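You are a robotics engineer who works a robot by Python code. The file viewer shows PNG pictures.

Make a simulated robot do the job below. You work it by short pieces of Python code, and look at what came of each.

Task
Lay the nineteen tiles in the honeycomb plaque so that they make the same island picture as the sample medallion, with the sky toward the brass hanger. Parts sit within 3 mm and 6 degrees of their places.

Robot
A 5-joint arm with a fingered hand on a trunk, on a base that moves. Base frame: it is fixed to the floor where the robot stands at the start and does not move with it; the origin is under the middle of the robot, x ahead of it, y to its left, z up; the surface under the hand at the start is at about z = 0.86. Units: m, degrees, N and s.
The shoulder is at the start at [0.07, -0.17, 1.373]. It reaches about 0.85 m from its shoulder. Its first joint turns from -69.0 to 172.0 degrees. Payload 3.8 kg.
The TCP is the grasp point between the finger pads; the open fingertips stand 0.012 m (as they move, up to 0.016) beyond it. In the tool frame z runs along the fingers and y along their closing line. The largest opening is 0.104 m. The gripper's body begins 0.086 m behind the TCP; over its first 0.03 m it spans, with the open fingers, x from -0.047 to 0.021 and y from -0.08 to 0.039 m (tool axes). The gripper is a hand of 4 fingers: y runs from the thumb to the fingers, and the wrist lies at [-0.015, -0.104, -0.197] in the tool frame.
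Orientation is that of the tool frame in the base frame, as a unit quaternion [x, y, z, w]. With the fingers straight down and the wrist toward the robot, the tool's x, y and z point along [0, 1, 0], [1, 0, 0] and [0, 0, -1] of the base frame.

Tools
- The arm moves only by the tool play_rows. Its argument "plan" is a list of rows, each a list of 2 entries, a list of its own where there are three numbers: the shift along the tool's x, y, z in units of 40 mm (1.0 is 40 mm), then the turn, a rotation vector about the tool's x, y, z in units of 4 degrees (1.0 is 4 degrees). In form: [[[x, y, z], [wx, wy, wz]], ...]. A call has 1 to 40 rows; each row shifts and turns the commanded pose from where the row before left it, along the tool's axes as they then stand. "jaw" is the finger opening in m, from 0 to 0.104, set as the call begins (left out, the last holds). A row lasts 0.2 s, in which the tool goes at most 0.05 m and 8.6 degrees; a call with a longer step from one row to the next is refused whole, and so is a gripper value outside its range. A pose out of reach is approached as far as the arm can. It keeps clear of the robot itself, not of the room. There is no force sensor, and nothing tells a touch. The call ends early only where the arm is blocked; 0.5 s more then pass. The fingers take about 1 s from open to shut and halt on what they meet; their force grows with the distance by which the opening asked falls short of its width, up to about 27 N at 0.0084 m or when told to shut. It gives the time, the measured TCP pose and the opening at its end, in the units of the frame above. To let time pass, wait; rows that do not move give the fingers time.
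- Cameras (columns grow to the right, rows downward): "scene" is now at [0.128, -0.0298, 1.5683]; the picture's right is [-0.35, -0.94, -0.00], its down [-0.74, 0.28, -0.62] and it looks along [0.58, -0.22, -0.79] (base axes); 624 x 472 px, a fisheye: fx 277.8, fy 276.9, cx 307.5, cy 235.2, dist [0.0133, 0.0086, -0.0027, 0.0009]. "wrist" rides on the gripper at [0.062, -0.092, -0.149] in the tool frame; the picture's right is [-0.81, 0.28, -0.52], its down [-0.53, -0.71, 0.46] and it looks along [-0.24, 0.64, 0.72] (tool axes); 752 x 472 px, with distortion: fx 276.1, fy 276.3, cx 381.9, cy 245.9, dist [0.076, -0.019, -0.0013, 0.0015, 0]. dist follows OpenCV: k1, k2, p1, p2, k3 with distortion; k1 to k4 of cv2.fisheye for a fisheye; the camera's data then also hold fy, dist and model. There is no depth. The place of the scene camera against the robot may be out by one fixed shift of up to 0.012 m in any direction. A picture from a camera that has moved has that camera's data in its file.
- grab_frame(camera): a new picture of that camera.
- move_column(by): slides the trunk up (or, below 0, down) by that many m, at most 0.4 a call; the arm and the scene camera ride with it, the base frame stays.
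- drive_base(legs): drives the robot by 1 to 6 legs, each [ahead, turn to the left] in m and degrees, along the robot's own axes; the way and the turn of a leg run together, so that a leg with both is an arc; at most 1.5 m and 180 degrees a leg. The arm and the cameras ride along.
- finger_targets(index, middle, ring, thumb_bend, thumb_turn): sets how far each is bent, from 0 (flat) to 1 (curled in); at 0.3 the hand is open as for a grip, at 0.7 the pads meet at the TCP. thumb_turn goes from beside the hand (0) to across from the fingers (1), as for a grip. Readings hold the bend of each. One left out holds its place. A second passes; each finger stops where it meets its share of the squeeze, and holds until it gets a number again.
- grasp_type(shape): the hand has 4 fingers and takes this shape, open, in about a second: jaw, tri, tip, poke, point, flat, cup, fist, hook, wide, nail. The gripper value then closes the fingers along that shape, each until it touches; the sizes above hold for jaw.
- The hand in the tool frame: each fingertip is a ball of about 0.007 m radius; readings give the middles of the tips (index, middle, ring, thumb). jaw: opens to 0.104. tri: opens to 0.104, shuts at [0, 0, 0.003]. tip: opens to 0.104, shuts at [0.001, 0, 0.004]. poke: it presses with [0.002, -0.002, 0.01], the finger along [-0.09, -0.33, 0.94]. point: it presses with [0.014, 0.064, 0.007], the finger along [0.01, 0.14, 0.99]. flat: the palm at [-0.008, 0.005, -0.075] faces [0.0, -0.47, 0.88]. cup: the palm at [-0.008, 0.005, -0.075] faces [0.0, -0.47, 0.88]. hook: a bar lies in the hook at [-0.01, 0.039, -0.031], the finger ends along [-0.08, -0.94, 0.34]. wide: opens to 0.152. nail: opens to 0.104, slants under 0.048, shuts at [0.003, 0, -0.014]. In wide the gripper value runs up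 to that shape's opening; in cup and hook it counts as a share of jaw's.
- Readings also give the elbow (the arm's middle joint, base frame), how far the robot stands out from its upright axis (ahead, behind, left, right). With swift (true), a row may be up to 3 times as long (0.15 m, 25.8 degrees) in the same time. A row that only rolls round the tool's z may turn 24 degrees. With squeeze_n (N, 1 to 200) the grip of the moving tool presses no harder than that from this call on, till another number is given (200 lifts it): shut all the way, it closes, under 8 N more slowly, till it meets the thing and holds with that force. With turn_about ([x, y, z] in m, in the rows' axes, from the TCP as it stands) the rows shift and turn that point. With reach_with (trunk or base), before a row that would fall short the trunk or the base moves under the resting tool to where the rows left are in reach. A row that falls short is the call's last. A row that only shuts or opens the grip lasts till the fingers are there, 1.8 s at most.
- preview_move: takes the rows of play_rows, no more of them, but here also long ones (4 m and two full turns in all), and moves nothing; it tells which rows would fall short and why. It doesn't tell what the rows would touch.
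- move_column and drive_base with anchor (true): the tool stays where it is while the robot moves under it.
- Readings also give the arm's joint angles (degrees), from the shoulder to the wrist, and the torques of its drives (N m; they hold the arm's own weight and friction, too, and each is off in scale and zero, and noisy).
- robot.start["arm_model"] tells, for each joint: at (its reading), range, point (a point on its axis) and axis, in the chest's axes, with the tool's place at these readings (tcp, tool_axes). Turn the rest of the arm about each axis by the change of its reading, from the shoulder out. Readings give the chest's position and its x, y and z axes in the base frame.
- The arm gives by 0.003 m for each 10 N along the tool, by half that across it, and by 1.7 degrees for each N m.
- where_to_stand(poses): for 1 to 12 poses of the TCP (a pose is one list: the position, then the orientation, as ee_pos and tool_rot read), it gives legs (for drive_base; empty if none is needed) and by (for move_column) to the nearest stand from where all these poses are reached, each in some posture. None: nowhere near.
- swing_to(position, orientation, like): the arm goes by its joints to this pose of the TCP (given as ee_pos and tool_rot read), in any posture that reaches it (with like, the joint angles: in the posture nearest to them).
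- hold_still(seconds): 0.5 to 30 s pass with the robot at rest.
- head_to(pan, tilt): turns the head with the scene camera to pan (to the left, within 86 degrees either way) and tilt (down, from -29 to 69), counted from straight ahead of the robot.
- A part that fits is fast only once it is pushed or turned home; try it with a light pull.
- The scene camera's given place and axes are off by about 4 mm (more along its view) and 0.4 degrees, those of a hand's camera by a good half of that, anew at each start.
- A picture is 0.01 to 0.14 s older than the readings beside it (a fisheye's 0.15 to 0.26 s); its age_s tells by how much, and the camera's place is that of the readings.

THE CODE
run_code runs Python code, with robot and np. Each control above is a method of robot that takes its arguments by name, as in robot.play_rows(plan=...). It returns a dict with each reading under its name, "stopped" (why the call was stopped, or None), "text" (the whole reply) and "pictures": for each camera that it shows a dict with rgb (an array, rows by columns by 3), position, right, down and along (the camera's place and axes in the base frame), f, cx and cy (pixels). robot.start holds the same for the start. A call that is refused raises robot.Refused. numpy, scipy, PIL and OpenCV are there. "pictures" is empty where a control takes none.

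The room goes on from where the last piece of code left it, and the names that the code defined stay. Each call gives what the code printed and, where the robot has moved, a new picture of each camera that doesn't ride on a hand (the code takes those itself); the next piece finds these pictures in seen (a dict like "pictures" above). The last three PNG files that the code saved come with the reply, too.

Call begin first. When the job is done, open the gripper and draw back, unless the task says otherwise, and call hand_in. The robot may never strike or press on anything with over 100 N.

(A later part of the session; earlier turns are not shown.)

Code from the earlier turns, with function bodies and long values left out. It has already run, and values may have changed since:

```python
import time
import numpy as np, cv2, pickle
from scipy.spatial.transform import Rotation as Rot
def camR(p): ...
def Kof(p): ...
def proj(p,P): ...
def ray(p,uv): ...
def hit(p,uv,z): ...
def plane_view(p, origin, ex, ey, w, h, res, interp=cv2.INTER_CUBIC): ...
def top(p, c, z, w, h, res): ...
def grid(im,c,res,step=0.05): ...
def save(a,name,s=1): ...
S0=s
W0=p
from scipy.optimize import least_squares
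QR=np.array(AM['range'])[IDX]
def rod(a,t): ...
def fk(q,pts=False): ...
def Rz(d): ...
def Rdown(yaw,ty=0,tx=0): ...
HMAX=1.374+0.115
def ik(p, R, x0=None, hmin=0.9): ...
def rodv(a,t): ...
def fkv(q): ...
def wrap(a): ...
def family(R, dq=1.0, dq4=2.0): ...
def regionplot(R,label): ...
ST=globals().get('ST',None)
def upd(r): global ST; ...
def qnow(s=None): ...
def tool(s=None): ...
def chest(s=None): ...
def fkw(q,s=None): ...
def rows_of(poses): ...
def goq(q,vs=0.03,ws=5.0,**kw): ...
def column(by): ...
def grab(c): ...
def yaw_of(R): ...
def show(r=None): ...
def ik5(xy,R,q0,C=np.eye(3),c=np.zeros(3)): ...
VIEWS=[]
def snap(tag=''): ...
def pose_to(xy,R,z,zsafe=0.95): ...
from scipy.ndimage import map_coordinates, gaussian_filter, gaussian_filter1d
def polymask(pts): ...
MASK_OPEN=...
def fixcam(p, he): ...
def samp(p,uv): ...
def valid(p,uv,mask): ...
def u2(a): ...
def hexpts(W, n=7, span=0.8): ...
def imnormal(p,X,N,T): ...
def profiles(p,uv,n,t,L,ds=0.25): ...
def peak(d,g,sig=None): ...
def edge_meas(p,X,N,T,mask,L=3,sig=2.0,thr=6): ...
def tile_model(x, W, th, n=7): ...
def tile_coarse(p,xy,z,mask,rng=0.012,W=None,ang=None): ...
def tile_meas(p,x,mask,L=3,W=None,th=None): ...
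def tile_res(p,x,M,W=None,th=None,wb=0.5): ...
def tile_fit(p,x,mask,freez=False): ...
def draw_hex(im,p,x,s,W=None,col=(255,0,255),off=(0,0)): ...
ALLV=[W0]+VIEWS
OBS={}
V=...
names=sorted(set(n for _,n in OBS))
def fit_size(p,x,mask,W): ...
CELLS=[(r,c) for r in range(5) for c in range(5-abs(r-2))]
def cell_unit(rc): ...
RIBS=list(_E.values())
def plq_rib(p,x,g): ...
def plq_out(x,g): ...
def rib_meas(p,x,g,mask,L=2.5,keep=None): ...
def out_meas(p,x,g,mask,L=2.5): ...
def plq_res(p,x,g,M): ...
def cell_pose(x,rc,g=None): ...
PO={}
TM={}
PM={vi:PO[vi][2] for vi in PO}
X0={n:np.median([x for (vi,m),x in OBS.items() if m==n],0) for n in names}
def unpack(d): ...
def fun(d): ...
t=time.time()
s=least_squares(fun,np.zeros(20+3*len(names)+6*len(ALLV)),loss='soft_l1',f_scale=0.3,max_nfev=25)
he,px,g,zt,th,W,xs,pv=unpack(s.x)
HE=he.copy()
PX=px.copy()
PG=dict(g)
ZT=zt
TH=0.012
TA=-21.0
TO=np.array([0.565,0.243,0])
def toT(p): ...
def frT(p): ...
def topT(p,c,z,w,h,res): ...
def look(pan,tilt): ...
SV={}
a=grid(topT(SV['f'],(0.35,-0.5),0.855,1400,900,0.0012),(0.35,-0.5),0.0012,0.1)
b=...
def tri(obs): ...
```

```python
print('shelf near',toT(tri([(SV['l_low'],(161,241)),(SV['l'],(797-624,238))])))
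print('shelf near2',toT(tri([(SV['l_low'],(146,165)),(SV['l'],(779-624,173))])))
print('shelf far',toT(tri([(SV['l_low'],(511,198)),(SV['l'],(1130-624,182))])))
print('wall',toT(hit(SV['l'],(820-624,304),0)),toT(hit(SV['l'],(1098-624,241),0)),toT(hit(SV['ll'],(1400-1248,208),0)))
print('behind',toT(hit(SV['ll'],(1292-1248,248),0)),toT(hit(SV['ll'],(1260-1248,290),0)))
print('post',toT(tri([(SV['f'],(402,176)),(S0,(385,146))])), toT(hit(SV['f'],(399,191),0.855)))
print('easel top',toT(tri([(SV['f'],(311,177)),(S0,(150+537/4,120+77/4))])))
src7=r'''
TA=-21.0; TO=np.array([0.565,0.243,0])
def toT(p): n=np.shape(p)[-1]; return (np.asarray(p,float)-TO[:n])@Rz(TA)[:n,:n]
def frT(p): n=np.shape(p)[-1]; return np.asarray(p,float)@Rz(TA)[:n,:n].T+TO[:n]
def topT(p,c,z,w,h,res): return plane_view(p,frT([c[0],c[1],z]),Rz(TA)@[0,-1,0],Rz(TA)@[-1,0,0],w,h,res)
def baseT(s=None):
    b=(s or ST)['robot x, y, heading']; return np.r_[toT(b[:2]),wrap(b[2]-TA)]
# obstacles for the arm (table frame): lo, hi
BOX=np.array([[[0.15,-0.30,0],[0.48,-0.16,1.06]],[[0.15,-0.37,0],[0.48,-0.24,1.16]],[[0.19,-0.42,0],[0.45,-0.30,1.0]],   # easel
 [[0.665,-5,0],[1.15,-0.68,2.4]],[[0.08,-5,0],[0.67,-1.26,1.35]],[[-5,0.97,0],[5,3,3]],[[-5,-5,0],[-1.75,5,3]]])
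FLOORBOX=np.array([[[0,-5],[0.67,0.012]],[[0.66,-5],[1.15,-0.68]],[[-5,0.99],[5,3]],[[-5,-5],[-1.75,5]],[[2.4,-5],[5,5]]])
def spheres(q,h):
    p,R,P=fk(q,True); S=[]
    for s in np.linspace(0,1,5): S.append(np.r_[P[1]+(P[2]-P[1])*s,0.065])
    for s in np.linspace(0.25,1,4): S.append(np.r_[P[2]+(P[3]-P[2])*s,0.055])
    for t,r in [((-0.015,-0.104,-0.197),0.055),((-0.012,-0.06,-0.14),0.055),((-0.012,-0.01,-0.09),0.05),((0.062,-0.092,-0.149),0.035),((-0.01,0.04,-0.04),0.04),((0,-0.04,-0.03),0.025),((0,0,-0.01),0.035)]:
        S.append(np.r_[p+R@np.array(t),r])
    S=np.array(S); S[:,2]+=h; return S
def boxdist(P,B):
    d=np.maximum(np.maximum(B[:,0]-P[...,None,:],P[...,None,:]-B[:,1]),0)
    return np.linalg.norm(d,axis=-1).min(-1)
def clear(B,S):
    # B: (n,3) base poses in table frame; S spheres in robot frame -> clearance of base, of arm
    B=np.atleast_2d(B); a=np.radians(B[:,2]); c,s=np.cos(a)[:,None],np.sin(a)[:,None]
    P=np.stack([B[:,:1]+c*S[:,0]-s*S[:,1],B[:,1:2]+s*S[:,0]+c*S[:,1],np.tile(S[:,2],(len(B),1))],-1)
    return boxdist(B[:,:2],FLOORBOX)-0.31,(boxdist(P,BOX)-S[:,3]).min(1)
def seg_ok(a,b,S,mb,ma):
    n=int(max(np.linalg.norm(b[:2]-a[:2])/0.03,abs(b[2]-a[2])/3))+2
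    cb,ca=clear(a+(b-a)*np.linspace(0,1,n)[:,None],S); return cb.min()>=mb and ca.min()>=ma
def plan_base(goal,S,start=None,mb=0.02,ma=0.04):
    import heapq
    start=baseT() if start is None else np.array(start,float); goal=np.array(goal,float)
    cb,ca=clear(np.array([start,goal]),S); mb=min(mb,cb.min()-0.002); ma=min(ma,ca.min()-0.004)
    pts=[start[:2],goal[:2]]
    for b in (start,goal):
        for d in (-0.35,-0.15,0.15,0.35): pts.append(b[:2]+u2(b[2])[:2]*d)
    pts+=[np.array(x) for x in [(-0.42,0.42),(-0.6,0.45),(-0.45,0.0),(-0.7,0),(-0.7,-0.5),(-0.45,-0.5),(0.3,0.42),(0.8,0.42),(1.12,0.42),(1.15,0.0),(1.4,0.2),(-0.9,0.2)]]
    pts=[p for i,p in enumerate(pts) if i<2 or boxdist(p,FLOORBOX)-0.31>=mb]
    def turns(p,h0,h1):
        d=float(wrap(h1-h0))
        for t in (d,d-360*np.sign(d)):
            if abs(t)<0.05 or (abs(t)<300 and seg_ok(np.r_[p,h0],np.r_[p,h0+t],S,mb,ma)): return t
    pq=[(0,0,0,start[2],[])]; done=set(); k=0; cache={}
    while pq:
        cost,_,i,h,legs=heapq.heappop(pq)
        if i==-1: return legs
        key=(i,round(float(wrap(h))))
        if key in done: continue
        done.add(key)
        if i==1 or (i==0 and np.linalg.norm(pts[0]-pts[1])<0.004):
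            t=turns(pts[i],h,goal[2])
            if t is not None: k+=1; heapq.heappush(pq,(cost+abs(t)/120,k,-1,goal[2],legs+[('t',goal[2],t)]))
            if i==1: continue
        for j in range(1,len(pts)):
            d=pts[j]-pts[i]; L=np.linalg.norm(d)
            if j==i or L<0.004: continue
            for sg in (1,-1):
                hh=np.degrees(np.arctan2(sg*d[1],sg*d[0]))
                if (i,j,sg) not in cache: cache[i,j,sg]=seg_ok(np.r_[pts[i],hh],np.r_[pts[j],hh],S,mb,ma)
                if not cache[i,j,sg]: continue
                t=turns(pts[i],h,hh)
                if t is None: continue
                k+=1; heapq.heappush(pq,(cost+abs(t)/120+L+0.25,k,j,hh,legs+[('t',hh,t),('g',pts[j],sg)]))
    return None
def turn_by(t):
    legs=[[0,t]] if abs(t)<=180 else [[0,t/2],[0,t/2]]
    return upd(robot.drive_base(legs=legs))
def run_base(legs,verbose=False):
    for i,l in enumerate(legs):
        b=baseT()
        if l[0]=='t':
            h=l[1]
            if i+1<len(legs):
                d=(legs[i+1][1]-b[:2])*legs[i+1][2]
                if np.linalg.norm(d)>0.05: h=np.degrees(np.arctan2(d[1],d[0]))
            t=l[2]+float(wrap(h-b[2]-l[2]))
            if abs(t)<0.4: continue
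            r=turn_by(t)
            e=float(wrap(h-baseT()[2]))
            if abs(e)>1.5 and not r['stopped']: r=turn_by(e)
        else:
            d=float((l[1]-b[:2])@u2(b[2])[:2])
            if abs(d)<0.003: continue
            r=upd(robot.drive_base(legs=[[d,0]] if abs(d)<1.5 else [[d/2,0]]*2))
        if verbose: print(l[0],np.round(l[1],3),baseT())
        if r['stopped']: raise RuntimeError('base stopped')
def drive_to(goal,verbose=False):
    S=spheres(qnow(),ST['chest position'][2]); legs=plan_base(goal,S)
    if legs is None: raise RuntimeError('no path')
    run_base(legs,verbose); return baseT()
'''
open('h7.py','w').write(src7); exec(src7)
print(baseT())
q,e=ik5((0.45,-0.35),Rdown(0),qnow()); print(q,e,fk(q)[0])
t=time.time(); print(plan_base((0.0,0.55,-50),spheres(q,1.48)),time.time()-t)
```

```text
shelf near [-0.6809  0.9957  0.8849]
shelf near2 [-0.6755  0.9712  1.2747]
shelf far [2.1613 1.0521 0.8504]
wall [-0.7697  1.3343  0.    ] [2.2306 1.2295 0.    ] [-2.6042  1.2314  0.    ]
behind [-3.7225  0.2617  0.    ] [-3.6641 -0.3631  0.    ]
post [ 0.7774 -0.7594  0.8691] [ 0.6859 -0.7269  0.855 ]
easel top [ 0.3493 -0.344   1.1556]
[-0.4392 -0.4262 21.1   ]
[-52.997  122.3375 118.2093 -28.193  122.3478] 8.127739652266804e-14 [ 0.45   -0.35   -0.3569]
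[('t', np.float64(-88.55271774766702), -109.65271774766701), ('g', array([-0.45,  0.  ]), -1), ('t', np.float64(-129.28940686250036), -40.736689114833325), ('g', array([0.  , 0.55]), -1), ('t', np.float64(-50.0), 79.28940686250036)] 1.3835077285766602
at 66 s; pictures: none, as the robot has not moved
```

```python
src8=r'''
DB={}
def db(psi,ty=0):
    key=(round(psi,1),ty)
    if key not in DB:
        Q=family(Rdown(psi,ty),1.5,3)
        Q=Q[(Q[:,1]>75)&(Q[:,0]<0)] if len(Q) else Q
        if len(Q)==0: DB[key]=None; return None
        p,R,P=fkv(Q)
        marg=np.minimum(Q-QR[:,0],QR[:,1]-Q); marg[:,2]=np.minimum((Q[:,2]-15)/2,marg[:,2]); marg=marg.min(1)
        J=[]
        for i in range(5):
            dq=np.zeros(5); dq[i]=0.5; p2,R2,_=fkv(Q+dq)
            J.append(np.c_[(p2-p)[:,:2]*1000/10,np.degrees(Rot.from_matrix(R2@R.transpose(0,2,1)).as_rotvec())]/0.5)
        Ji=np.linalg.pinv(np.stack(J,-1))   # deg of joint per 10 mm / per deg
        sens=np.sqrt(Ji[:,:,0]**2+Ji[:,:,1]**2+Ji[:,:,4]**2)
        room=(np.minimum(Q-QR[:,0],QR[:,1]-Q)/np.maximum(sens,0.5)).min(1)
        ok=(marg>2)&(p[:,2]<-0.135)&(p[:,2]>-0.5)&(np.hypot(p[:,0],p[:,1])>0.42)
        DB[key]=(Q[ok],p[ok],room[ok],sens.max(1)[ok])
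    return DB[key]
def stands(xy,yaw,z=0.87,ty=0,near=None,psis=None,mb=0.025,ma=0.04,top=1,wn=1.0,hs=None):
    out=[]; near=baseT() if near is None else near
    for psi in (np.arange(-40,131,5.) if psis is None else psis):
        D=db(psi,ty)
        if D is None or len(D[0])==0: continue
        Q,p,room,sens=D; h=float(wrap(yaw-psi))
        B=np.array(xy)[:2]-p[:,:2]@Rz(h)[:2,:2].T
        cb=boxdist(B,FLOORBOX)-0.31
        ok=(cb>mb)&(room>1.2)&(B[:,0]>-1.0)&(B[:,0]<1.6)&((B[:,0]<0.6)|(B[:,1]>-0.5))
        if not ok.any(): continue
        sc=4/np.minimum(room,6)+0.15*sens+0.012/np.clip(cb,0.005,0.08)+wn*(np.linalg.norm(B-near[:2],axis=1)*0.7+abs(wrap(h-near[2]))/300)
        idx=np.where(ok)[0]; idx=idx[np.argsort(sc[idx])]
        for i in idx[[k for k in (0,3,8,20,50,100,200) if k<len(idx)]]:
            b=np.r_[B[i],h]; ca=clear(b,spheres(Q[i],z-p[i,2]))[1][0]
            if ca>ma: out.append((sc[i],b,Q[i],psi,room[i],sens[i],ca)); break
    out.sort(key=lambda o:o[0]); return out[:top]
'''
open('h8.py','w').write(src8); exec(src8)
t=time.time()
for o in stands((0.226,-0.053),-105,1.02,top=4): print(o)
print(time.time()-t)
goq(q); show()
o=stands((0.226,-0.053),-105,1.02)[0]
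print(plan_base(o[1],spheres(qnow(),ST['chest position'][2])))
```

```text
1.9551818370819092
t 69.6 pos [0.4526, -0.3508, 1.1187] yaw -0.2 z [-0.003 -0.003 -1.   ] q [-53.3 123.1 117.8 -28.1 123.2] chest [0.0006, -0.0011, 1.4748] base [0.0022, 0.0025, 0.1] open 0.1038
Traceback (most recent call last):
  File "code18", line 44, in <module>
    o=stands((0.226,-0.053),-105,1.02)[0]
      ~~~~~~~~~~~~~~~~~~~~~~~~~~~~~~~~^^^
IndexError: list index out of range
at 70 s; pictures: scene
```

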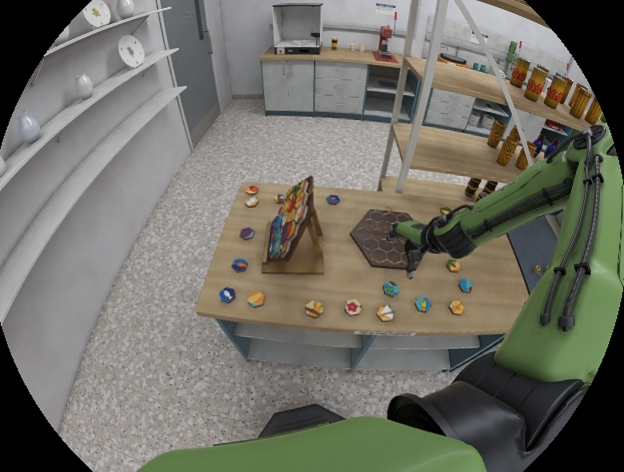

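```python
os_=stands((0.226,-0.02),-105,1.02,top=4)
for o in os_: print(o)
o=os_[0]
legs=plan_base(o[1],spheres(qnow(),ST['chest position'][2]),mb=0.04,ma=0.06); print(legs)
t=time.time(); run_base(legs,True); print(time.time()-t); show()
s1=look(-20,50)
```

```text
(np.float64(2.524792350511648), array([  0.8018,   0.3944, -75.    ]), array([-52.3685,  76.    ,  69.    ,   2.9479, 100.0696]), np.float64(-30.0), np.float64(19.733884940187664), np.float64(2.3088685645526774), np.float64(0.06395187702531915))
(np.float64(2.5279294482749215), array([  0.7882,   0.4369, -70.    ]), array([-53.0616,  76.    ,  66.    ,   3.1748, 104.2876]), np.float64(-35.0), np.float64(15.751705797597433), np.float64(2.3815995476951755), np.float64(0.06395186025262115))
(np.float64(2.530077361957245), array([  0.7716,   0.4778, -65.    ]), array([-54.    ,  75.9778,  63.    ,   3.5165, 108.6046]), np.float64(-40.0), np.float64(12.588374919382284), np.float64(2.4576387574482257), np.float64(0.06395160564616581))
(np.float64(2.535288616385553), array([  0.8018,   0.3833, -80.    ]), array([-53.5579,  82.    ,  75.    ,   0.1316, 102.1624]), np.float64(-25.0), np.float64(21.988370156069177), np.float64(2.2960479711069444), np.float64(0.06395186918561721))
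[('t', np.float64(21.099999999999984), 0.0), ('g', array([-0.5792, -0.4802]), -1), ('t', np.float64(79.9726944740985), 58.87269447409852), ('g', array([-0.42,  0.42]), 1), ('t', np.float64(-1.1997866798520507), -81.17248115395056), ('g', array([0.8018, 0.3944]), 1), ('t', np.float64(-75.0), -73.80021332014795)]
g [-0.579 -0.48 ] [-0.5763 -0.4795 20.7   ]
t 79.973 [-0.5768 -0.4838 79.9   ]
g [-0.42  0.42] [-0.41    0.4316 79.    ]
t -1.2 [-0.4106  0.4323 -1.7   ]
g [0.802 0.394] [ 0.8028  0.3919 -2.3   ]
t -75.0 [  0.8003   0.3896 -74.8   ]
17.287359714508057
t 94.8 pos [1.0601, -0.0967, 1.1175] yaw -95.8 z [-0.002  0.004 -1.   ] q [-53.3 123.1 117.6 -27.8 123.2] chest [1.455, 0.3197, 1.4743] base [1.4518, 0.3199, -95.8] open 0.1038
at 96 s; pictures: scene
```

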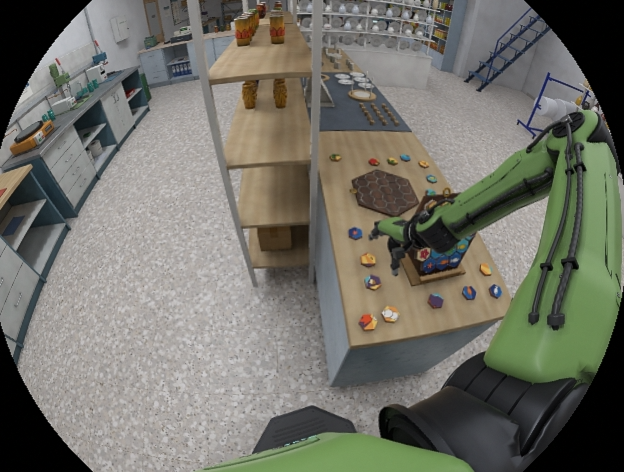

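```python
src9=r'''
def chestT():
    c,C=chest(); return np.r_[toT(c[:2]),wrap(np.degrees(np.arctan2(C[1,0],C[0,0]))-TA)]
def toolT(s=None):
    p,R=tool(s); return np.r_[toT(p),wrap(yaw_of(R)-TA)]
def path_check(q0,q1,h,b=None):
    b=chestT() if b is None else b; ca=[]; zl=[]
    for s in np.linspace(0,1,15):
        q=q0+(q1-q0)*s; S=spheres(q,h); ca.append(clear(b,S)[1][0]); zl.append(min(fk(q)[0][2]+h,(S[:-1,2]-S[:-1,3]).min()))
    return min(ca),min(zl),ca[0],ca[-1]
def arm_q(q,zsafe=0.95,ma=0.035,**kw):
    h=ST['chest position'][2]; q0=qnow()
    for up in np.r_[np.arange(0,HMAX-h-0.003,0.02),HMAX-h-0.003]:
        ca,zl,c0,c1=path_check(q0,q,h+up)
        if ca>=min(ma,c0-0.003,c1-0.003) and ca>0.015 and zl>=zsafe: break
    else: raise RuntimeError('arm path blocked %s'%((ca,zl),))
    if up>0.001: column(up)
    return goq(q,**kw)
def z_to(z):
    dz=min(z-ST['ee_pos'][2],HMAX-0.003-ST['chest position'][2])
    if abs(dz)>0.0004: column(dz)
def arm_to(xyT,yawT,z,q0=None,zsafe=0.95,ty=0,tx=0):
    c,C=chest(); q,e=ik5(frT(np.array(xyT)[:2]),Rdown(yawT+TA,ty,tx),qnow() if q0 is None else q0,C,c)
    if e>0.5: raise RuntimeError('no ik %.1f %s'%(e,q))
    ca=clear(chestT(),spheres(q,z-fk(q)[0][2]))[1][0]
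    if ca<0.02: raise RuntimeError('goal too near %.3f'%ca)
    arm_q(q,min(zsafe,z-0.003)); z_to(z); upd(robot.hold_still(seconds=0.5))
def snap(tag=''):
    p=grab('wrist'); p['st']=ST; p['tag']=tag; VIEWS.append(p); return fixcam(p,HE)
'''
open('h9.py','w').write(src9); exec(src9)
arm_to((0.226,-0.02),-105,1.03,q0=o[2]); show(); print(toolT())
SM1=snap('sample'); save(SM1['rgb'],'a.png',2)
arm_to((0.25,0.03),-112,1.06); SM2=snap('sample'); save(SM2['rgb'],'b.png',2)
```

```text
Traceback (most recent call last):
  File "code20", line 33, in <module>
    arm_to((0.226,-0.02),-105,1.03,q0=o[2]); show(); print(toolT())
    ~~~~~~^^^^^^^^^^^^^^^^^^^^^^^^^^^^^^^^^
RuntimeError: arm path blocked (np.float64(-0.013027609880975621), np.float64(0.9905694241242194))
at 96 s; pictures: none, as the robot has not moved
```

```python
print(toolT())
arm_to((0.38,0.06),-85,1.04); show()
SM0=snap('sample'); save(SM0['rgb'],'c.png',2)
arm_to((0.24,0.04),-105,1.0); show()
SM1=snap('sample'); save(SM1['rgb'],'a.png',2)
arm_to((0.226,-0.02),-105,1.0); SM2=snap('sample'); save(SM2['rgb'],'b.png',2)
```

```text
[  0.5839  -0.1396   1.1174 -74.7305]
Traceback (most recent call last):
  File "code21", line 3, in <module>
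    arm_to((0.38,0.06),-85,1.04); show()
    ~~~~~~^^^^^^^^^^^^^^^^^^^^^^
RuntimeError: arm path blocked (np.float64(-0.004889912672011845), np.float64(0.9066892881453495))
at 96 s; pictures: none, as the robot has not moved
```

```python
src10=r'''
def legs_cost(legs,b):
    c=0; p=b[:2]
    for l in legs:
        if l[0]=='t': c+=abs(l[2])/120
        else: c+=np.linalg.norm(l[1]-p)+0.25; p=l[1]
    return c
def go_stand(b,q,zmin=0.98,verbose=False,**kw):
    # raises the trunk as far as needed, changes posture where there is room, drives
    b=np.array(b,float); q=np.array(q,float); q0=qnow(); b0=baseT(); h0=ST['chest position'][2]; best=None
    H=HMAX-0.004
    mids=[b0,b]+[bb+np.r_[u2(bb[2])[:2]*d,0] for bb in (b0,b) for d in (-0.15,-0.3)]+[np.array([-0.65,0.1,a]) for a in (30,-30)]
    for k,m in enumerate(mids):
        if k>=2 and best is not None: break
        if boxdist(m[:2],FLOORBOX)<0.33 and k>=2: continue
        ca,zl,c0,c1=path_check(q0,q,H,m)
        if ca<0.045 or zl<0.93: continue
        l1=[] if k==0 else plan_base(m,spheres(q0,H),b0,0.035,0.05)
        if l1 is None: continue
        l2=[] if k==1 else plan_base(b,spheres(q,H),m,0.035,0.05)
        if l2 is None: continue
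        c=legs_cost(l1,b0)+legs_cost(l2,m)
        if best is None or c<best[0]: best=(c,l1,l2)
    if best is None: raise RuntimeError('no way to stand')
    if verbose: print(best)
    if H-h0>0.002: column(H-h0)
    run_base(best[1]); goq(q,**kw); run_base(best[2])
    return baseT()
'''
open('h10.py','w').write(src10); exec(src10)
print(o)
print(go_stand(o[1],o[2],verbose=True)); show(); print(toolT())
arm_to((0.226,-0.02),-105,1.0); SM1=snap('sample'); save(SM1['rgb'],'a.png',2)
```

```text
(np.float64(2.524792350511648), array([  0.8018,   0.3944, -75.    ]), array([-52.3685,  76.    ,  69.    ,   2.9479, 100.0696]), np.float64(-30.0), np.float64(19.733884940187664), np.float64(2.3088685645526774), np.float64(0.06395187702531915))
(np.float64(0.8157329918414338), [('t', np.float64(-74.7), 0.0), ('g', array([0.7608, 0.5343]), -1), ('t', np.float64(-74.7), 0.0)], [('t', np.float64(-73.65151688612546), 1.0484831138745392), ('g', array([0.8018, 0.3944]), 1), ('t', np.float64(-75.0), -1.3484831138745221)])
[  0.807    0.3927 -75.6   ]
t 106.8 pos [0.7689, 0.1482, 0.9952] yaw -126.3 z [ 0.004 -0.001 -1.   ] q [-52.5  76.   69.1   2.9 100.3] chest [1.4556, 0.3257, 1.4875] base [1.4591, 0.3204, -96.6] open 0.1038
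[   0.2243   -0.0154    0.9952 -105.2535]
at 108 s; pictures: scene, a.png
```

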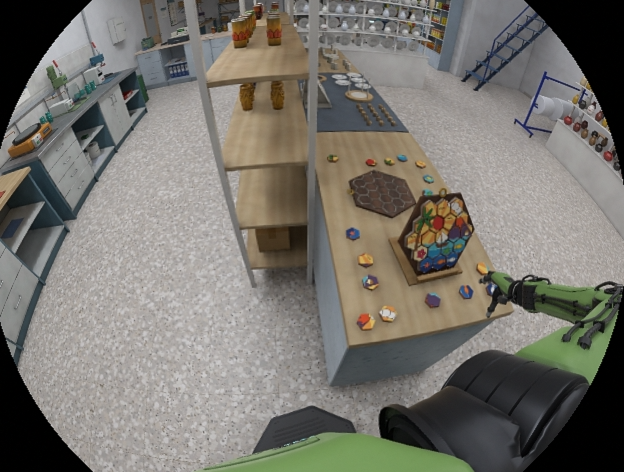

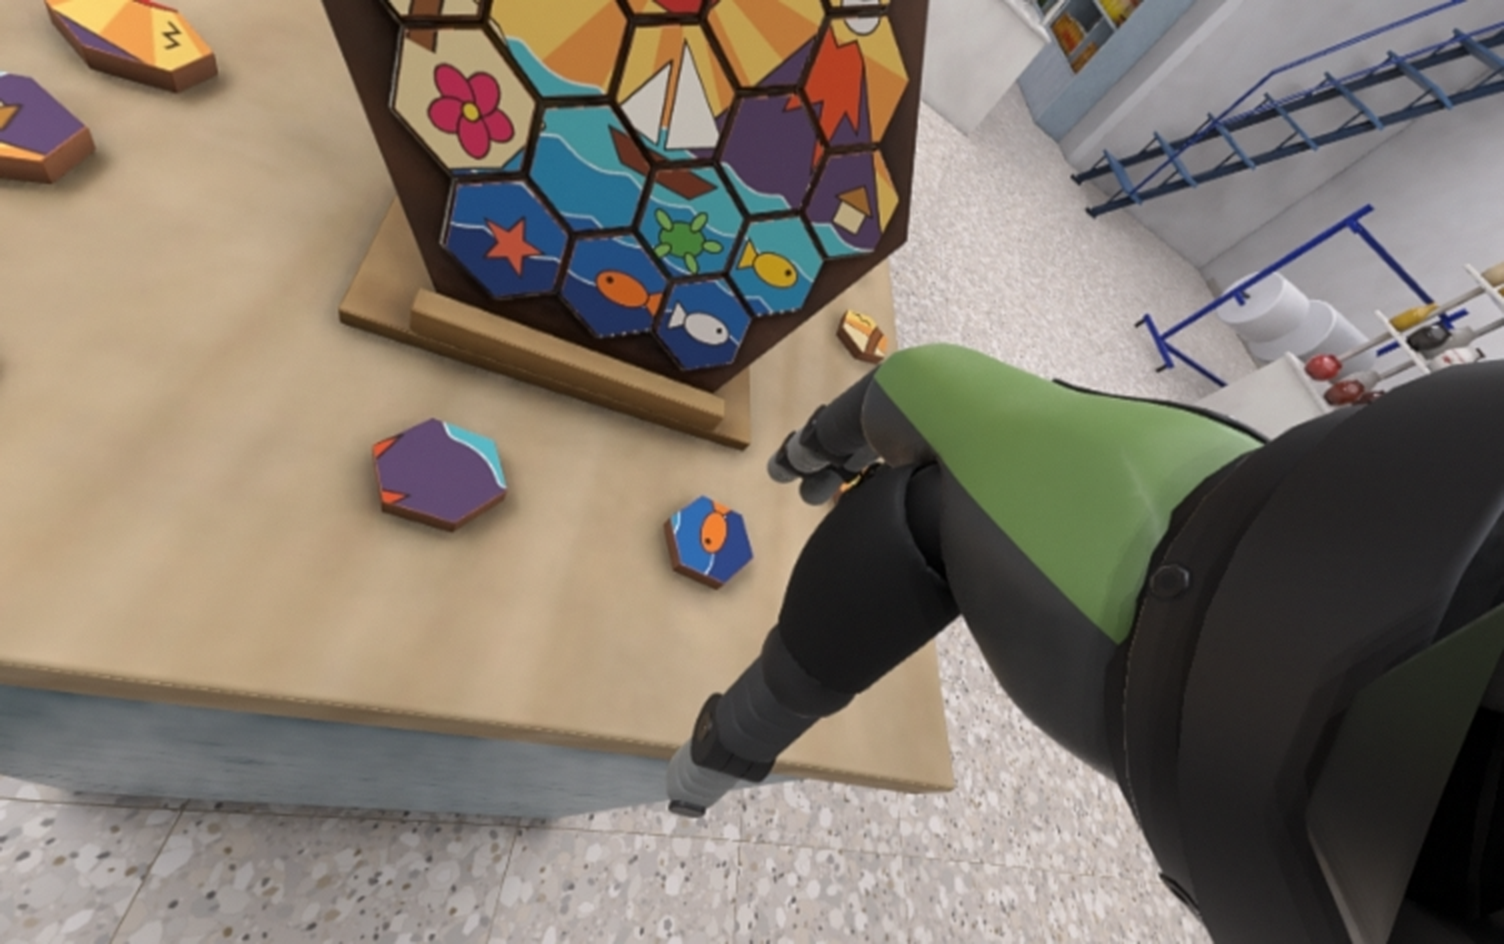

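```python
src11=r'''
_p,_R=tool(VIEWS[0]['st']); _v=fixcam(VIEWS[0],HE)
CT=np.mean([tool(v['st'])[1].T@(fixcam(v,HE)['position']-tool(v['st'])[0]) for v in VIEWS[:8]],0)
CR=Rot.from_matrix([tool(v['st'])[1].T@camR(fixcam(v,HE)).T for v in VIEWS[:8]]).mean().as_matrix()
CAM0={k:_v[k] for k in ('f','fy','cx','cy','dist','model')}
def cam_at(p,R):
    d=dict(CAM0); d['position']=p+R@CT; d['right'],d['down'],d['along']=(R@CR).T; return d
def aim_q(P,uv,dist,q0=None,dirw=None,hfree=True,zmin=0.95):
    q0=qnow() if q0 is None else q0; c,C=chest(); b=chestT()
    def f(x):
        p,R=fk(x[:5]); p=np.r_[c[:2],x[5]/100]+C@p; cam=cam_at(p,C@R)
        d=P-cam['position']; n=np.linalg.norm(d); ca=clear(b,spheres(x[:5],x[5]/100))[1][0]
        r=[(ray(cam,np.array(uv,float))-d/n)*100,[(n-dist)*200,max(0,0.055-ca)*2000,max(0,zmin-p[2])*2000],(x[:5]-q0)*0.03]
        if dirw is not None: r.append((d/n-dirw)*12)
        return np.concatenate(r)
    s=least_squares(f,np.r_[q0,min(c[2],HMAX-0.005)*100],bounds=(np.r_[QR[:,0]+3,100],np.r_[QR[:,1]-3,HMAX*100-0.3]))
    return s.x[:5],s.x[5]/100,s.fun
'''
open('h11.py','w').write(src11); exec(src11)
print(CT)
SC=frT([0.315,-0.27,1.01])
q,h,f=aim_q(SC,(235,175),0.30,dirw=Rz(TA)@[0,-0.9,-0.42]); print(q,h,f,path_check(qnow(),q,ST['chest position'][2]))
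arm_q(q); column(h-ST['chest position'][2]); upd(robot.hold_still(seconds=0.5)); show()
SM2=snap('sample'); save(SM2['rgb'],'a.png',2)
```

```text
[ 0.0593 -0.0948 -0.1477]
[-32.9602  55.9344  65.4286  10.5678 152.0764] 1.4858840207581938 [ 0.1278  0.4612 -1.0817  3.1474  0.4049  0.      0.5922 -0.632  -0.1161  0.224   1.5353 -0.1107 -0.1834  0.2695] (np.float64(0.0547975443999745), np.float64(0.9352468851098986), np.float64(0.06165584522211715), np.float64(0.0547975443999745))
Traceback (most recent call last):
  File "code23", line 24, in <module>
    arm_q(q); column(h-ST['chest position'][2]); upd(robot.hold_still(seconds=0.5)); show()
    ~~~~~^^^
RuntimeError: arm path blocked (np.float64(0.0547975443999745), np.float64(0.9371468851098989))
at 108 s; pictures: none, as the robot has not moved
```

```python
arm_q(q,0.92); column(h-ST['chest position'][2]); upd(robot.hold_still(seconds=0.5)); show()
SM2=snap('sample'); save(SM2['rgb'],'a.png',2)
```

```text
t 113.8 pos [0.8396, 0.0544, 0.9783] yaw -170.2 z [ 0.339 -0.77  -0.541] q [-32.9  55.9  65.4  10.1 151.9] chest [1.4562, 0.324, 1.4869] base [1.4591, 0.3203, -96.5] open 0.1038
at 114 s; pictures: scene, a.png
```

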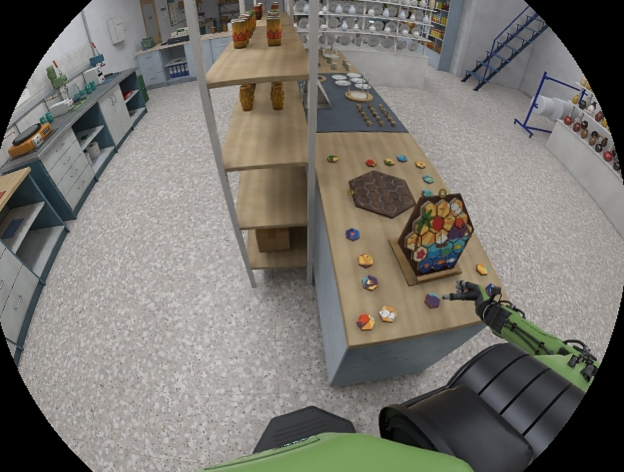

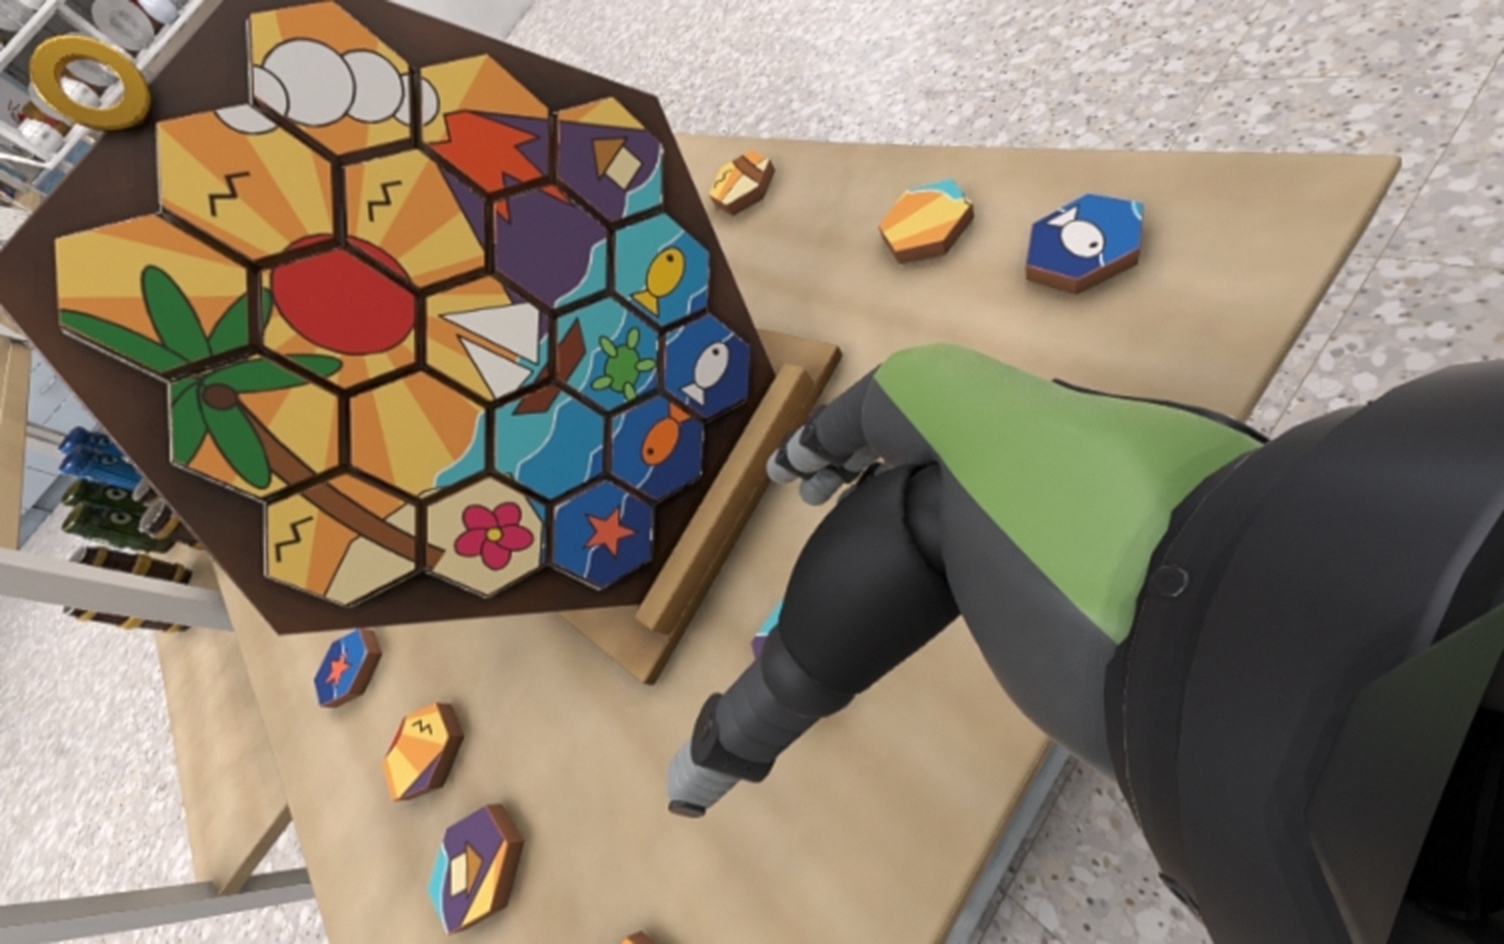

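```python
cc=np.array([(150,295),(245,180),(328,80),(255,425),(340,315),(418,215),(487,122),(345,535),(418,432),(487,338),(550,245),(608,160),(487,535),(548,442),(607,355),(660,268),(602,533),(655,447),(705,365)])/2.
U=np.array([cell_unit(rc) for rc in CELLS])*0.056
R0=Rz(TA)@np.array([[0,-0.37,0.93],[1,0,0],[0,0.93,0.37]]).T
def sm_pose(d): return SC+d[:3]/1000,Rot.from_matrix(R0).as_matrix()@Rot.from_rotvec(np.radians(d[3:6])).as_matrix()
def f(d):
    o,R=sm_pose(d); return (proj(SM2,o+U@R.T)-cc).ravel()
s=least_squares(f,np.zeros(6)); d=s.x; print(d,np.abs(s.fun).max())
# refine on the dark joints
IP=np.array([m+u2(a+90)*t for m,a,cs in RIBS if len(cs)==2 for t in (-0.18,-0.06,0.06,0.18)])*0.056
IN=np.array([u2(a) for m,a,cs in RIBS if len(cs)==2 for t in range(4)])
for it in range(3):
    o,R=sm_pose(d); X=o+IP@R.T; N=IN@R.T; T=np.cross([0,0,1.],IN)@R.T
    uv,n,t,_=imnormal(SM2,X,N,T); dd,pr=profiles(SM2,uv,n,t,4); gsc=300-gaussian_filter1d(pr.max(-1),4,axis=1,mode='nearest'); off,st=peak(dd,gsc); m=uv+n*off[:,None]
    s=least_squares(lambda d: np.sum((proj(SM2,sm_pose(d)[0]+IP@sm_pose(d)[1].T)-m)*n,1),d,loss='soft_l1',f_scale=0.4); d=s.x
o,R=sm_pose(d); print(toT(o),Rz(-TA)@R,np.std(s.fun))
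SMO,SMR=o,R
SAMPLE=plane_view(SM2,o,-R[:,1],-R[:,0],1001,1001,0.00033); save(SAMPLE,'sample.png')
TPL={rc:plane_view(SM2,o+R@cell_unit(rc)*0.056,-R[:,1],-R[:,0],121,121,0.0005) for rc in CELLS}
NAME=dict(zip(['palm','bird2','cloud','crown','red','bird1','lava','trunk','ray','sail','purple','house','flower','sea','turtle','yfish','star','ofish','wfish'],CELLS))
pickle.dump((TPL,NAME,SAMPLE),open('tpl.pkl','wb'))
```

```text
[-8.6177  4.6417 -2.5953  5.5009  7.6787  2.7714] 1.767617026258847
[ 0.3051 -0.2684  1.0069] [[ 0.0533  0.9951 -0.0829]
 [-0.4944  0.0984  0.8637]
 [ 0.8676 -0.005   0.4972]] 0.3053478425487571
at 114 s; pictures: sample.png
```

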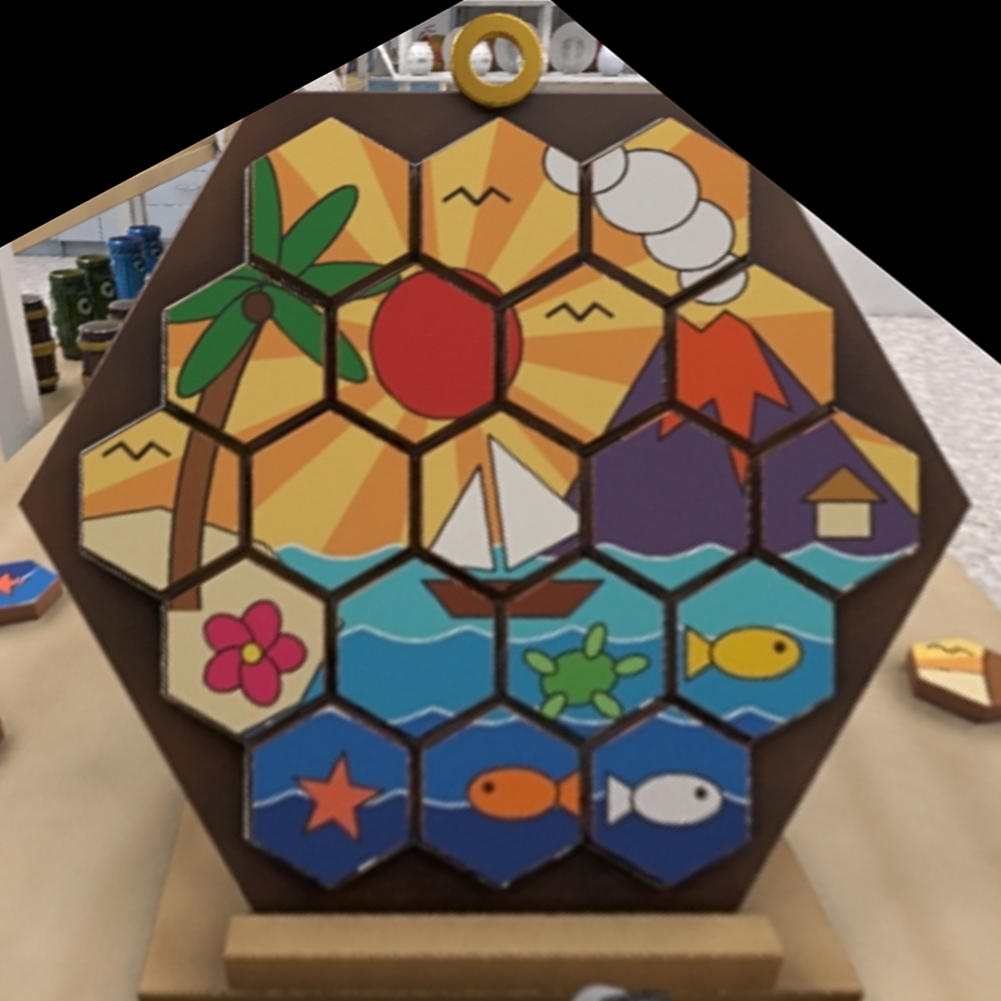

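```python
src12=r'''
_j,_i=np.meshgrid(np.arange(121)-60,np.arange(121)-60)
TXY=np.stack([-_i*0.0005,-_j*0.0005,0*_i],-1)
TIN=np.max([TXY@u2(30+60.*k) for k in range(6)],0)<0.0225
def tile_img(p,x,up):
    uv=proj(p,np.array(x[:3])+TXY@Rz(up).T); return samp(p,uv),uv
def match(p,x,mask,names=None,blur=1.5):
    out=[]
    for k in range(6):
        up=x[3]+30+60*k; im,uv=tile_img(p,x,up); ok=TIN&valid(p,uv,mask)
        if ok.sum()<800: continue
        a=np.sqrt(im)[ok]
        for n in (names or NAME):
            b=np.sqrt(gaussian_filter(TPL[NAME[n]].astype(np.float32),(blur,blur,0)))[ok]
            gain=(a*b).sum()/(b*b).sum(); gc=np.clip((a*b).sum(0)/(b*b).sum(0),gain*0.94,gain*1.06)
            out.append((float(np.sqrt(np.mean((a-b*gc)**2))),n,float(wrap(up))))
    return sorted(out)
def find_tile(p,xyT,mask,rng=0.02,z=None):
    z=ZT if z is None else z
    x,sc=tile_coarse(p,frT(np.array(xyT)[:2]),z,mask,rng); x,e,n=tile_fit(p,x,mask); return x,sc,e,n
'''
open('h12.py','w').write(src12); exec(src12)
q,h,f=aim_q(frT([0.57,-0.12,0.866]),(230,240),0.3,zmin=1.0); print(q,h,f,path_check(qnow(),q,ST['chest position'][2]))
arm_q(q,0.92); column(h-ST['chest position'][2]); upd(robot.hold_still(seconds=0.5)); SM3=snap(); save(SM3['rgb'],'a.png',2)
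GUESS=dict(trunk=(0.065,-0.385),flower=(0.085,-0.51),sail=(0.07,-0.615),turtle=(0.165,-0.64),yfish=(0.108,-0.753),bird2=(0.1,-0.882),sea=(0.19,-0.937),palm=(0.277,-0.9),red=(0.38,-0.89),crown=(0.575,-0.935),
 wfish=(0.083,-0.09),ray=(0.08,-0.19),ofish=(0.205,-0.105),purple=(0.355,-0.095),cloud=(0.53,-0.07),lava=(0.61,-0.05),house=(0.565,-0.195),bird1=(0.575,-0.28),star=(0.58,-0.42))
FV=[fixcam(v,HE) for v in [W0]+VIEWS]
TILE={}; crops=[]
for n,gxy in GUESS.items():
    P=frT([*gxy,ZT]); cand=[]
    for i,v in enumerate(FV):
        hv=u2(60.*np.arange(6))*0.03+P; ok=valid(v,proj(v,hv),MASK_OPEN).sum()
        d=P-v['position']; sc=-d[2]/np.linalg.norm(d)**3
        if ok>=5 and not(i>8 and gxy[1]<-0.45) and not (i<=8 and gxy[1]>-0.38) : cand.append((sc*(1 if ok==6 else 0.3),i))
    if not cand: print(n,'none'); continue
    i=max(cand)[1]; v=FV[i]; x,sc,e,k=find_tile(v,gxy,MASK_OPEN); m=match(v,x,MASK_OPEN)
    TILE[n]=np.r_[toT(x[:2]),wrap(m[0][2]-TA)]
    print(n,i,TILE[n],'%.1f %.2f'%(sc,e),k,[(round(a,2),b) for a,b,c in m[:2]])
    crops.append(np.vstack([tile_img(v,x,m[0][2])[0].astype(np.uint8),TPL[NAME[n]]]))
while len(crops)<20: crops.append(crops[0]*0)
save(np.vstack([np.hstack(crops[:10]),np.hstack(crops[10:])]),'b.png',1.3)
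```

```text
[-32.3334  49.1337  78.5551  36.4365  -3.6684] 1.4859999999999998 [ 0.1655  0.0108  0.052   0.5345  0.0677  0.0457  0.017  -0.203   0.3947  0.7901 -4.6671] (np.float64(0.034303626368986435), np.float64(0.9375892198171559), np.float64(0.05448982174476516), np.float64(0.054966161464368724))
Traceback (most recent call last):
  File "code26", line 25, in <module>
    arm_q(q,0.92); column(h-ST['chest position'][2]); upd(robot.hold_still(seconds=0.5)); SM3=snap(); save(SM3['rgb'],'a.png',2)
    ~~~~~^^^^^^^^
RuntimeError: arm path blocked (np.float64(0.034303626368986435), np.float64(0.936689219817156))
at 114 s; pictures: none, as the robot has not moved
```

```python
qd,e=ik5(frT([0.226,-0.02]),Rdown(-105+TA),np.array([-52.5,76,69.1,2.9,100.3]),chest()[1],chest()[0]); arm_q(qd,0.92)
SC1=look(-20,55)
GUESS=dict(trunk=(0.065,-0.385),flower=(0.085,-0.51),sail=(0.07,-0.615),turtle=(0.165,-0.64),yfish=(0.108,-0.753),bird2=(0.1,-0.882),sea=(0.19,-0.937),palm=(0.277,-0.9),red=(0.38,-0.89),crown=(0.575,-0.935),
 wfish=(0.083,-0.09),ray=(0.08,-0.19),ofish=(0.205,-0.105),purple=(0.355,-0.095),cloud=(0.53,-0.07),lava=(0.61,-0.05),house=(0.565,-0.195),bird1=(0.575,-0.28),star=(0.58,-0.42))
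FV=[fixcam(v,HE) for v in [W0]+VIEWS]
TILE={}; crops=[]
for n,gxy in GUESS.items():
    P=frT([*gxy,ZT]); cand=[]
    for i,v in enumerate(FV):
        hv=u2(60.*np.arange(6))*0.03+P; ok=valid(v,proj(v,hv),MASK_OPEN).sum()
        d=P-v['position']; sc=-d[2]/np.linalg.norm(d)**3
        if ok>=5 and not(i>8 and gxy[1]<-0.45) and not (i<=8 and gxy[1]>-0.38) : cand.append((sc*(1 if ok==6 else 0.3),i))
    mk=MASK_OPEN
    if n in('cloud','lava'): v=SC1; i=-1; mk=None
    elif n=='crown': v=SV['f']; i=-1; mk=None
    else: i=max(cand)[1]; v=FV[i]
    x,sc,e,k=find_tile(v,gxy,mk); m=match(v,x,mk,blur=1.5 if i>=0 else 5)
    TILE[n]=np.r_[toT(x[:2]),wrap(m[0][2]-TA)]
    print(n,i,TILE[n],'%.1f %.2f'%(sc,e),k,[(round(a,2),b) for a,b,c in m[:2]])
    crops.append(np.vstack([tile_img(v,x,m[0][2])[0].astype(np.uint8),TPL[NAME[n]]]))
while len(crops)<20: crops.append(crops[0]*0)
save(np.vstack([np.hstack(crops[:10]),np.hstack(crops[10:])]),'b.png',1.3)
```

```text
trunk 0 [   0.062    -0.3893 -102.4954] 13.2 0.22 42 [(0.48, 'trunk'), (2.03, 'bird2')]
flower 0 [   0.0804   -0.511  -132.2018] 12.1 0.63 27 [(0.48, 'flower'), (1.73, 'flower')]
sail 6 [ 0.0663 -0.6169 98.9901] 12.1 0.37 35 [(0.74, 'sail'), (2.36, 'cloud')]
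turtle 7 [  0.1593  -0.6394 -50.1711] 12.6 0.21 28 [(0.59, 'turtle'), (2.22, 'sea')]
yfish 4 [ 0.1056 -0.7494 82.1404] 14.0 0.33 35 [(0.6, 'yfish'), (2.35, 'ofish')]
Traceback (most recent call last):
  File "code27", line 17, in <module>
    else: i=max(cand)[1]; v=FV[i]
            ~~~^^^^^^
ValueError: max() iterable argument is empty
at 119 s; pictures: scene
```

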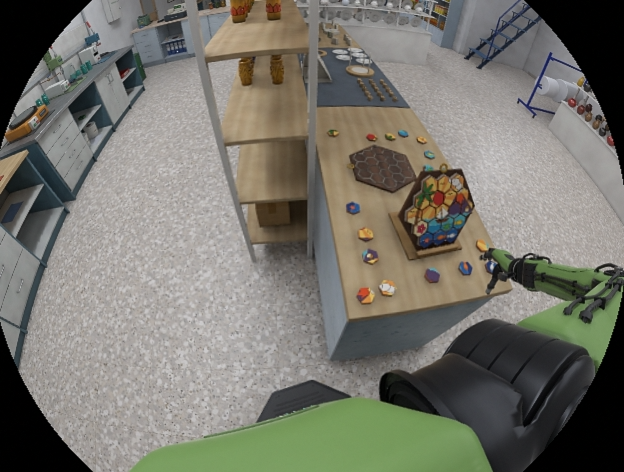

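```python
TILE={}; crops=[]
for n,gxy in GUESS.items():
    P=frT([*gxy,ZT]); cand=[]
    for i,v in enumerate(FV):
        hv=u2(60.*np.arange(6))*0.03+P; ok=valid(v,proj(v,hv),MASK_OPEN).sum()
        d=P-v['position']; sc=-d[2]/np.linalg.norm(d)**3
        if ok>=3 and not(i>8 and gxy[1]<-0.45) and not (i<=8 and gxy[1]>-0.38) : cand.append((sc*(0.3**(6-ok)),i))
    mk=MASK_OPEN
    if n in('cloud','lava'): v=SC1; i=-1; mk=None
    elif n=='crown': v=SV['f']; i=-1; mk=None
    else: i=max(cand)[1]; v=FV[i]
    x,sc,e,k=find_tile(v,gxy,mk); m=match(v,x,mk,blur=1.5 if i>=0 else 5)
    TILE[n]=np.r_[toT(x[:2]),wrap(m[0][2]-TA)]
    print(n,i,TILE[n],'%.1f %.2f'%(sc,e),k,[(round(a,2),b) for a,b,c in m[:2]])
    crops.append(np.vstack([tile_img(v,x,m[0][2])[0].astype(np.uint8),TPL[NAME[n]]]))
while len(crops)<20: crops.append(crops[0]*0)
save(np.vstack([np.hstack(crops[:10]),np.hstack(crops[10:])]),'b.png',1.3)
```

```text
trunk 0 [   0.062    -0.3893 -102.4954] 13.2 0.22 42 [(0.48, 'trunk'), (2.03, 'bird2')]
flower 0 [   0.0804   -0.511  -132.2018] 12.1 0.63 27 [(0.48, 'flower'), (1.73, 'flower')]
sail 6 [ 0.0663 -0.6169 98.9901] 12.1 0.37 35 [(0.74, 'sail'), (2.36, 'cloud')]
turtle 7 [  0.1593  -0.6394 -50.1711] 12.6 0.21 28 [(0.59, 'turtle'), (2.22, 'sea')]
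yfish 4 [ 0.1056 -0.7494 82.1404] 14.0 0.33 35 [(0.6, 'yfish'), (2.35, 'ofish')]
bird2 8 [  0.0989  -0.8765 143.0938] 9.4 0.32 30 [(0.36, 'bird2'), (1.35, 'bird2')]
sea 8 [  0.1885  -0.932  -94.6226] 12.9 0.31 35 [(0.31, 'sea'), (2.08, 'sea')]
palm 8 [  0.2749  -0.8971 -91.0785] 12.7 0.13 28 [(0.26, 'palm'), (2.23, 'bird1')]
red 3 [ 0.3805 -0.8896 49.4157] 11.9 0.30 42 [(0.28, 'red'), (1.66, 'lava')]
crown -1 [  0.5737  -0.9378 -77.9598] 3.2 0.24 21 [(1.2, 'crown'), (1.5, 'trunk')]
wfish 10 [  0.0714  -0.1032 142.2671] 12.7 0.42 42 [(0.45, 'wfish'), (2.3, 'star')]
ray 10 [ 0.0714 -0.2035 -4.9354] 10.0 0.45 34 [(0.3, 'ray'), (1.28, 'bird2')]
ofish 9 [ 0.1966 -0.1142 -7.9184] 12.7 0.18 42 [(0.35, 'ofish'), (1.7, 'star')]
purple 9 [ 0.3433 -0.1031 58.5819] 11.1 0.35 35 [(0.14, 'purple'), (1.38, 'purple')]
cloud -1 [  0.5147  -0.0709 -71.2202] 6.8 0.42 27 [(0.49, 'cloud'), (1.32, 'cloud')]
lava -1 [  0.5933  -0.0531 178.5783] 6.0 0.20 27 [(0.43, 'lava'), (1.4, 'red')]
house 10 [  0.553   -0.2036 151.8143] 11.3 0.42 41 [(0.5, 'house'), (2.07, 'purple')]
bird1 10 [   0.5609   -0.2921 -153.221 ] 3.9 0.56 24 [(1.57, 'ray'), (1.64, 'bird1')]
star 7 [  0.5752  -0.418  146.9838] 11.0 0.28 42 [(0.81, 'star'), (1.47, 'star')]
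at 119 s; pictures: b.png
```

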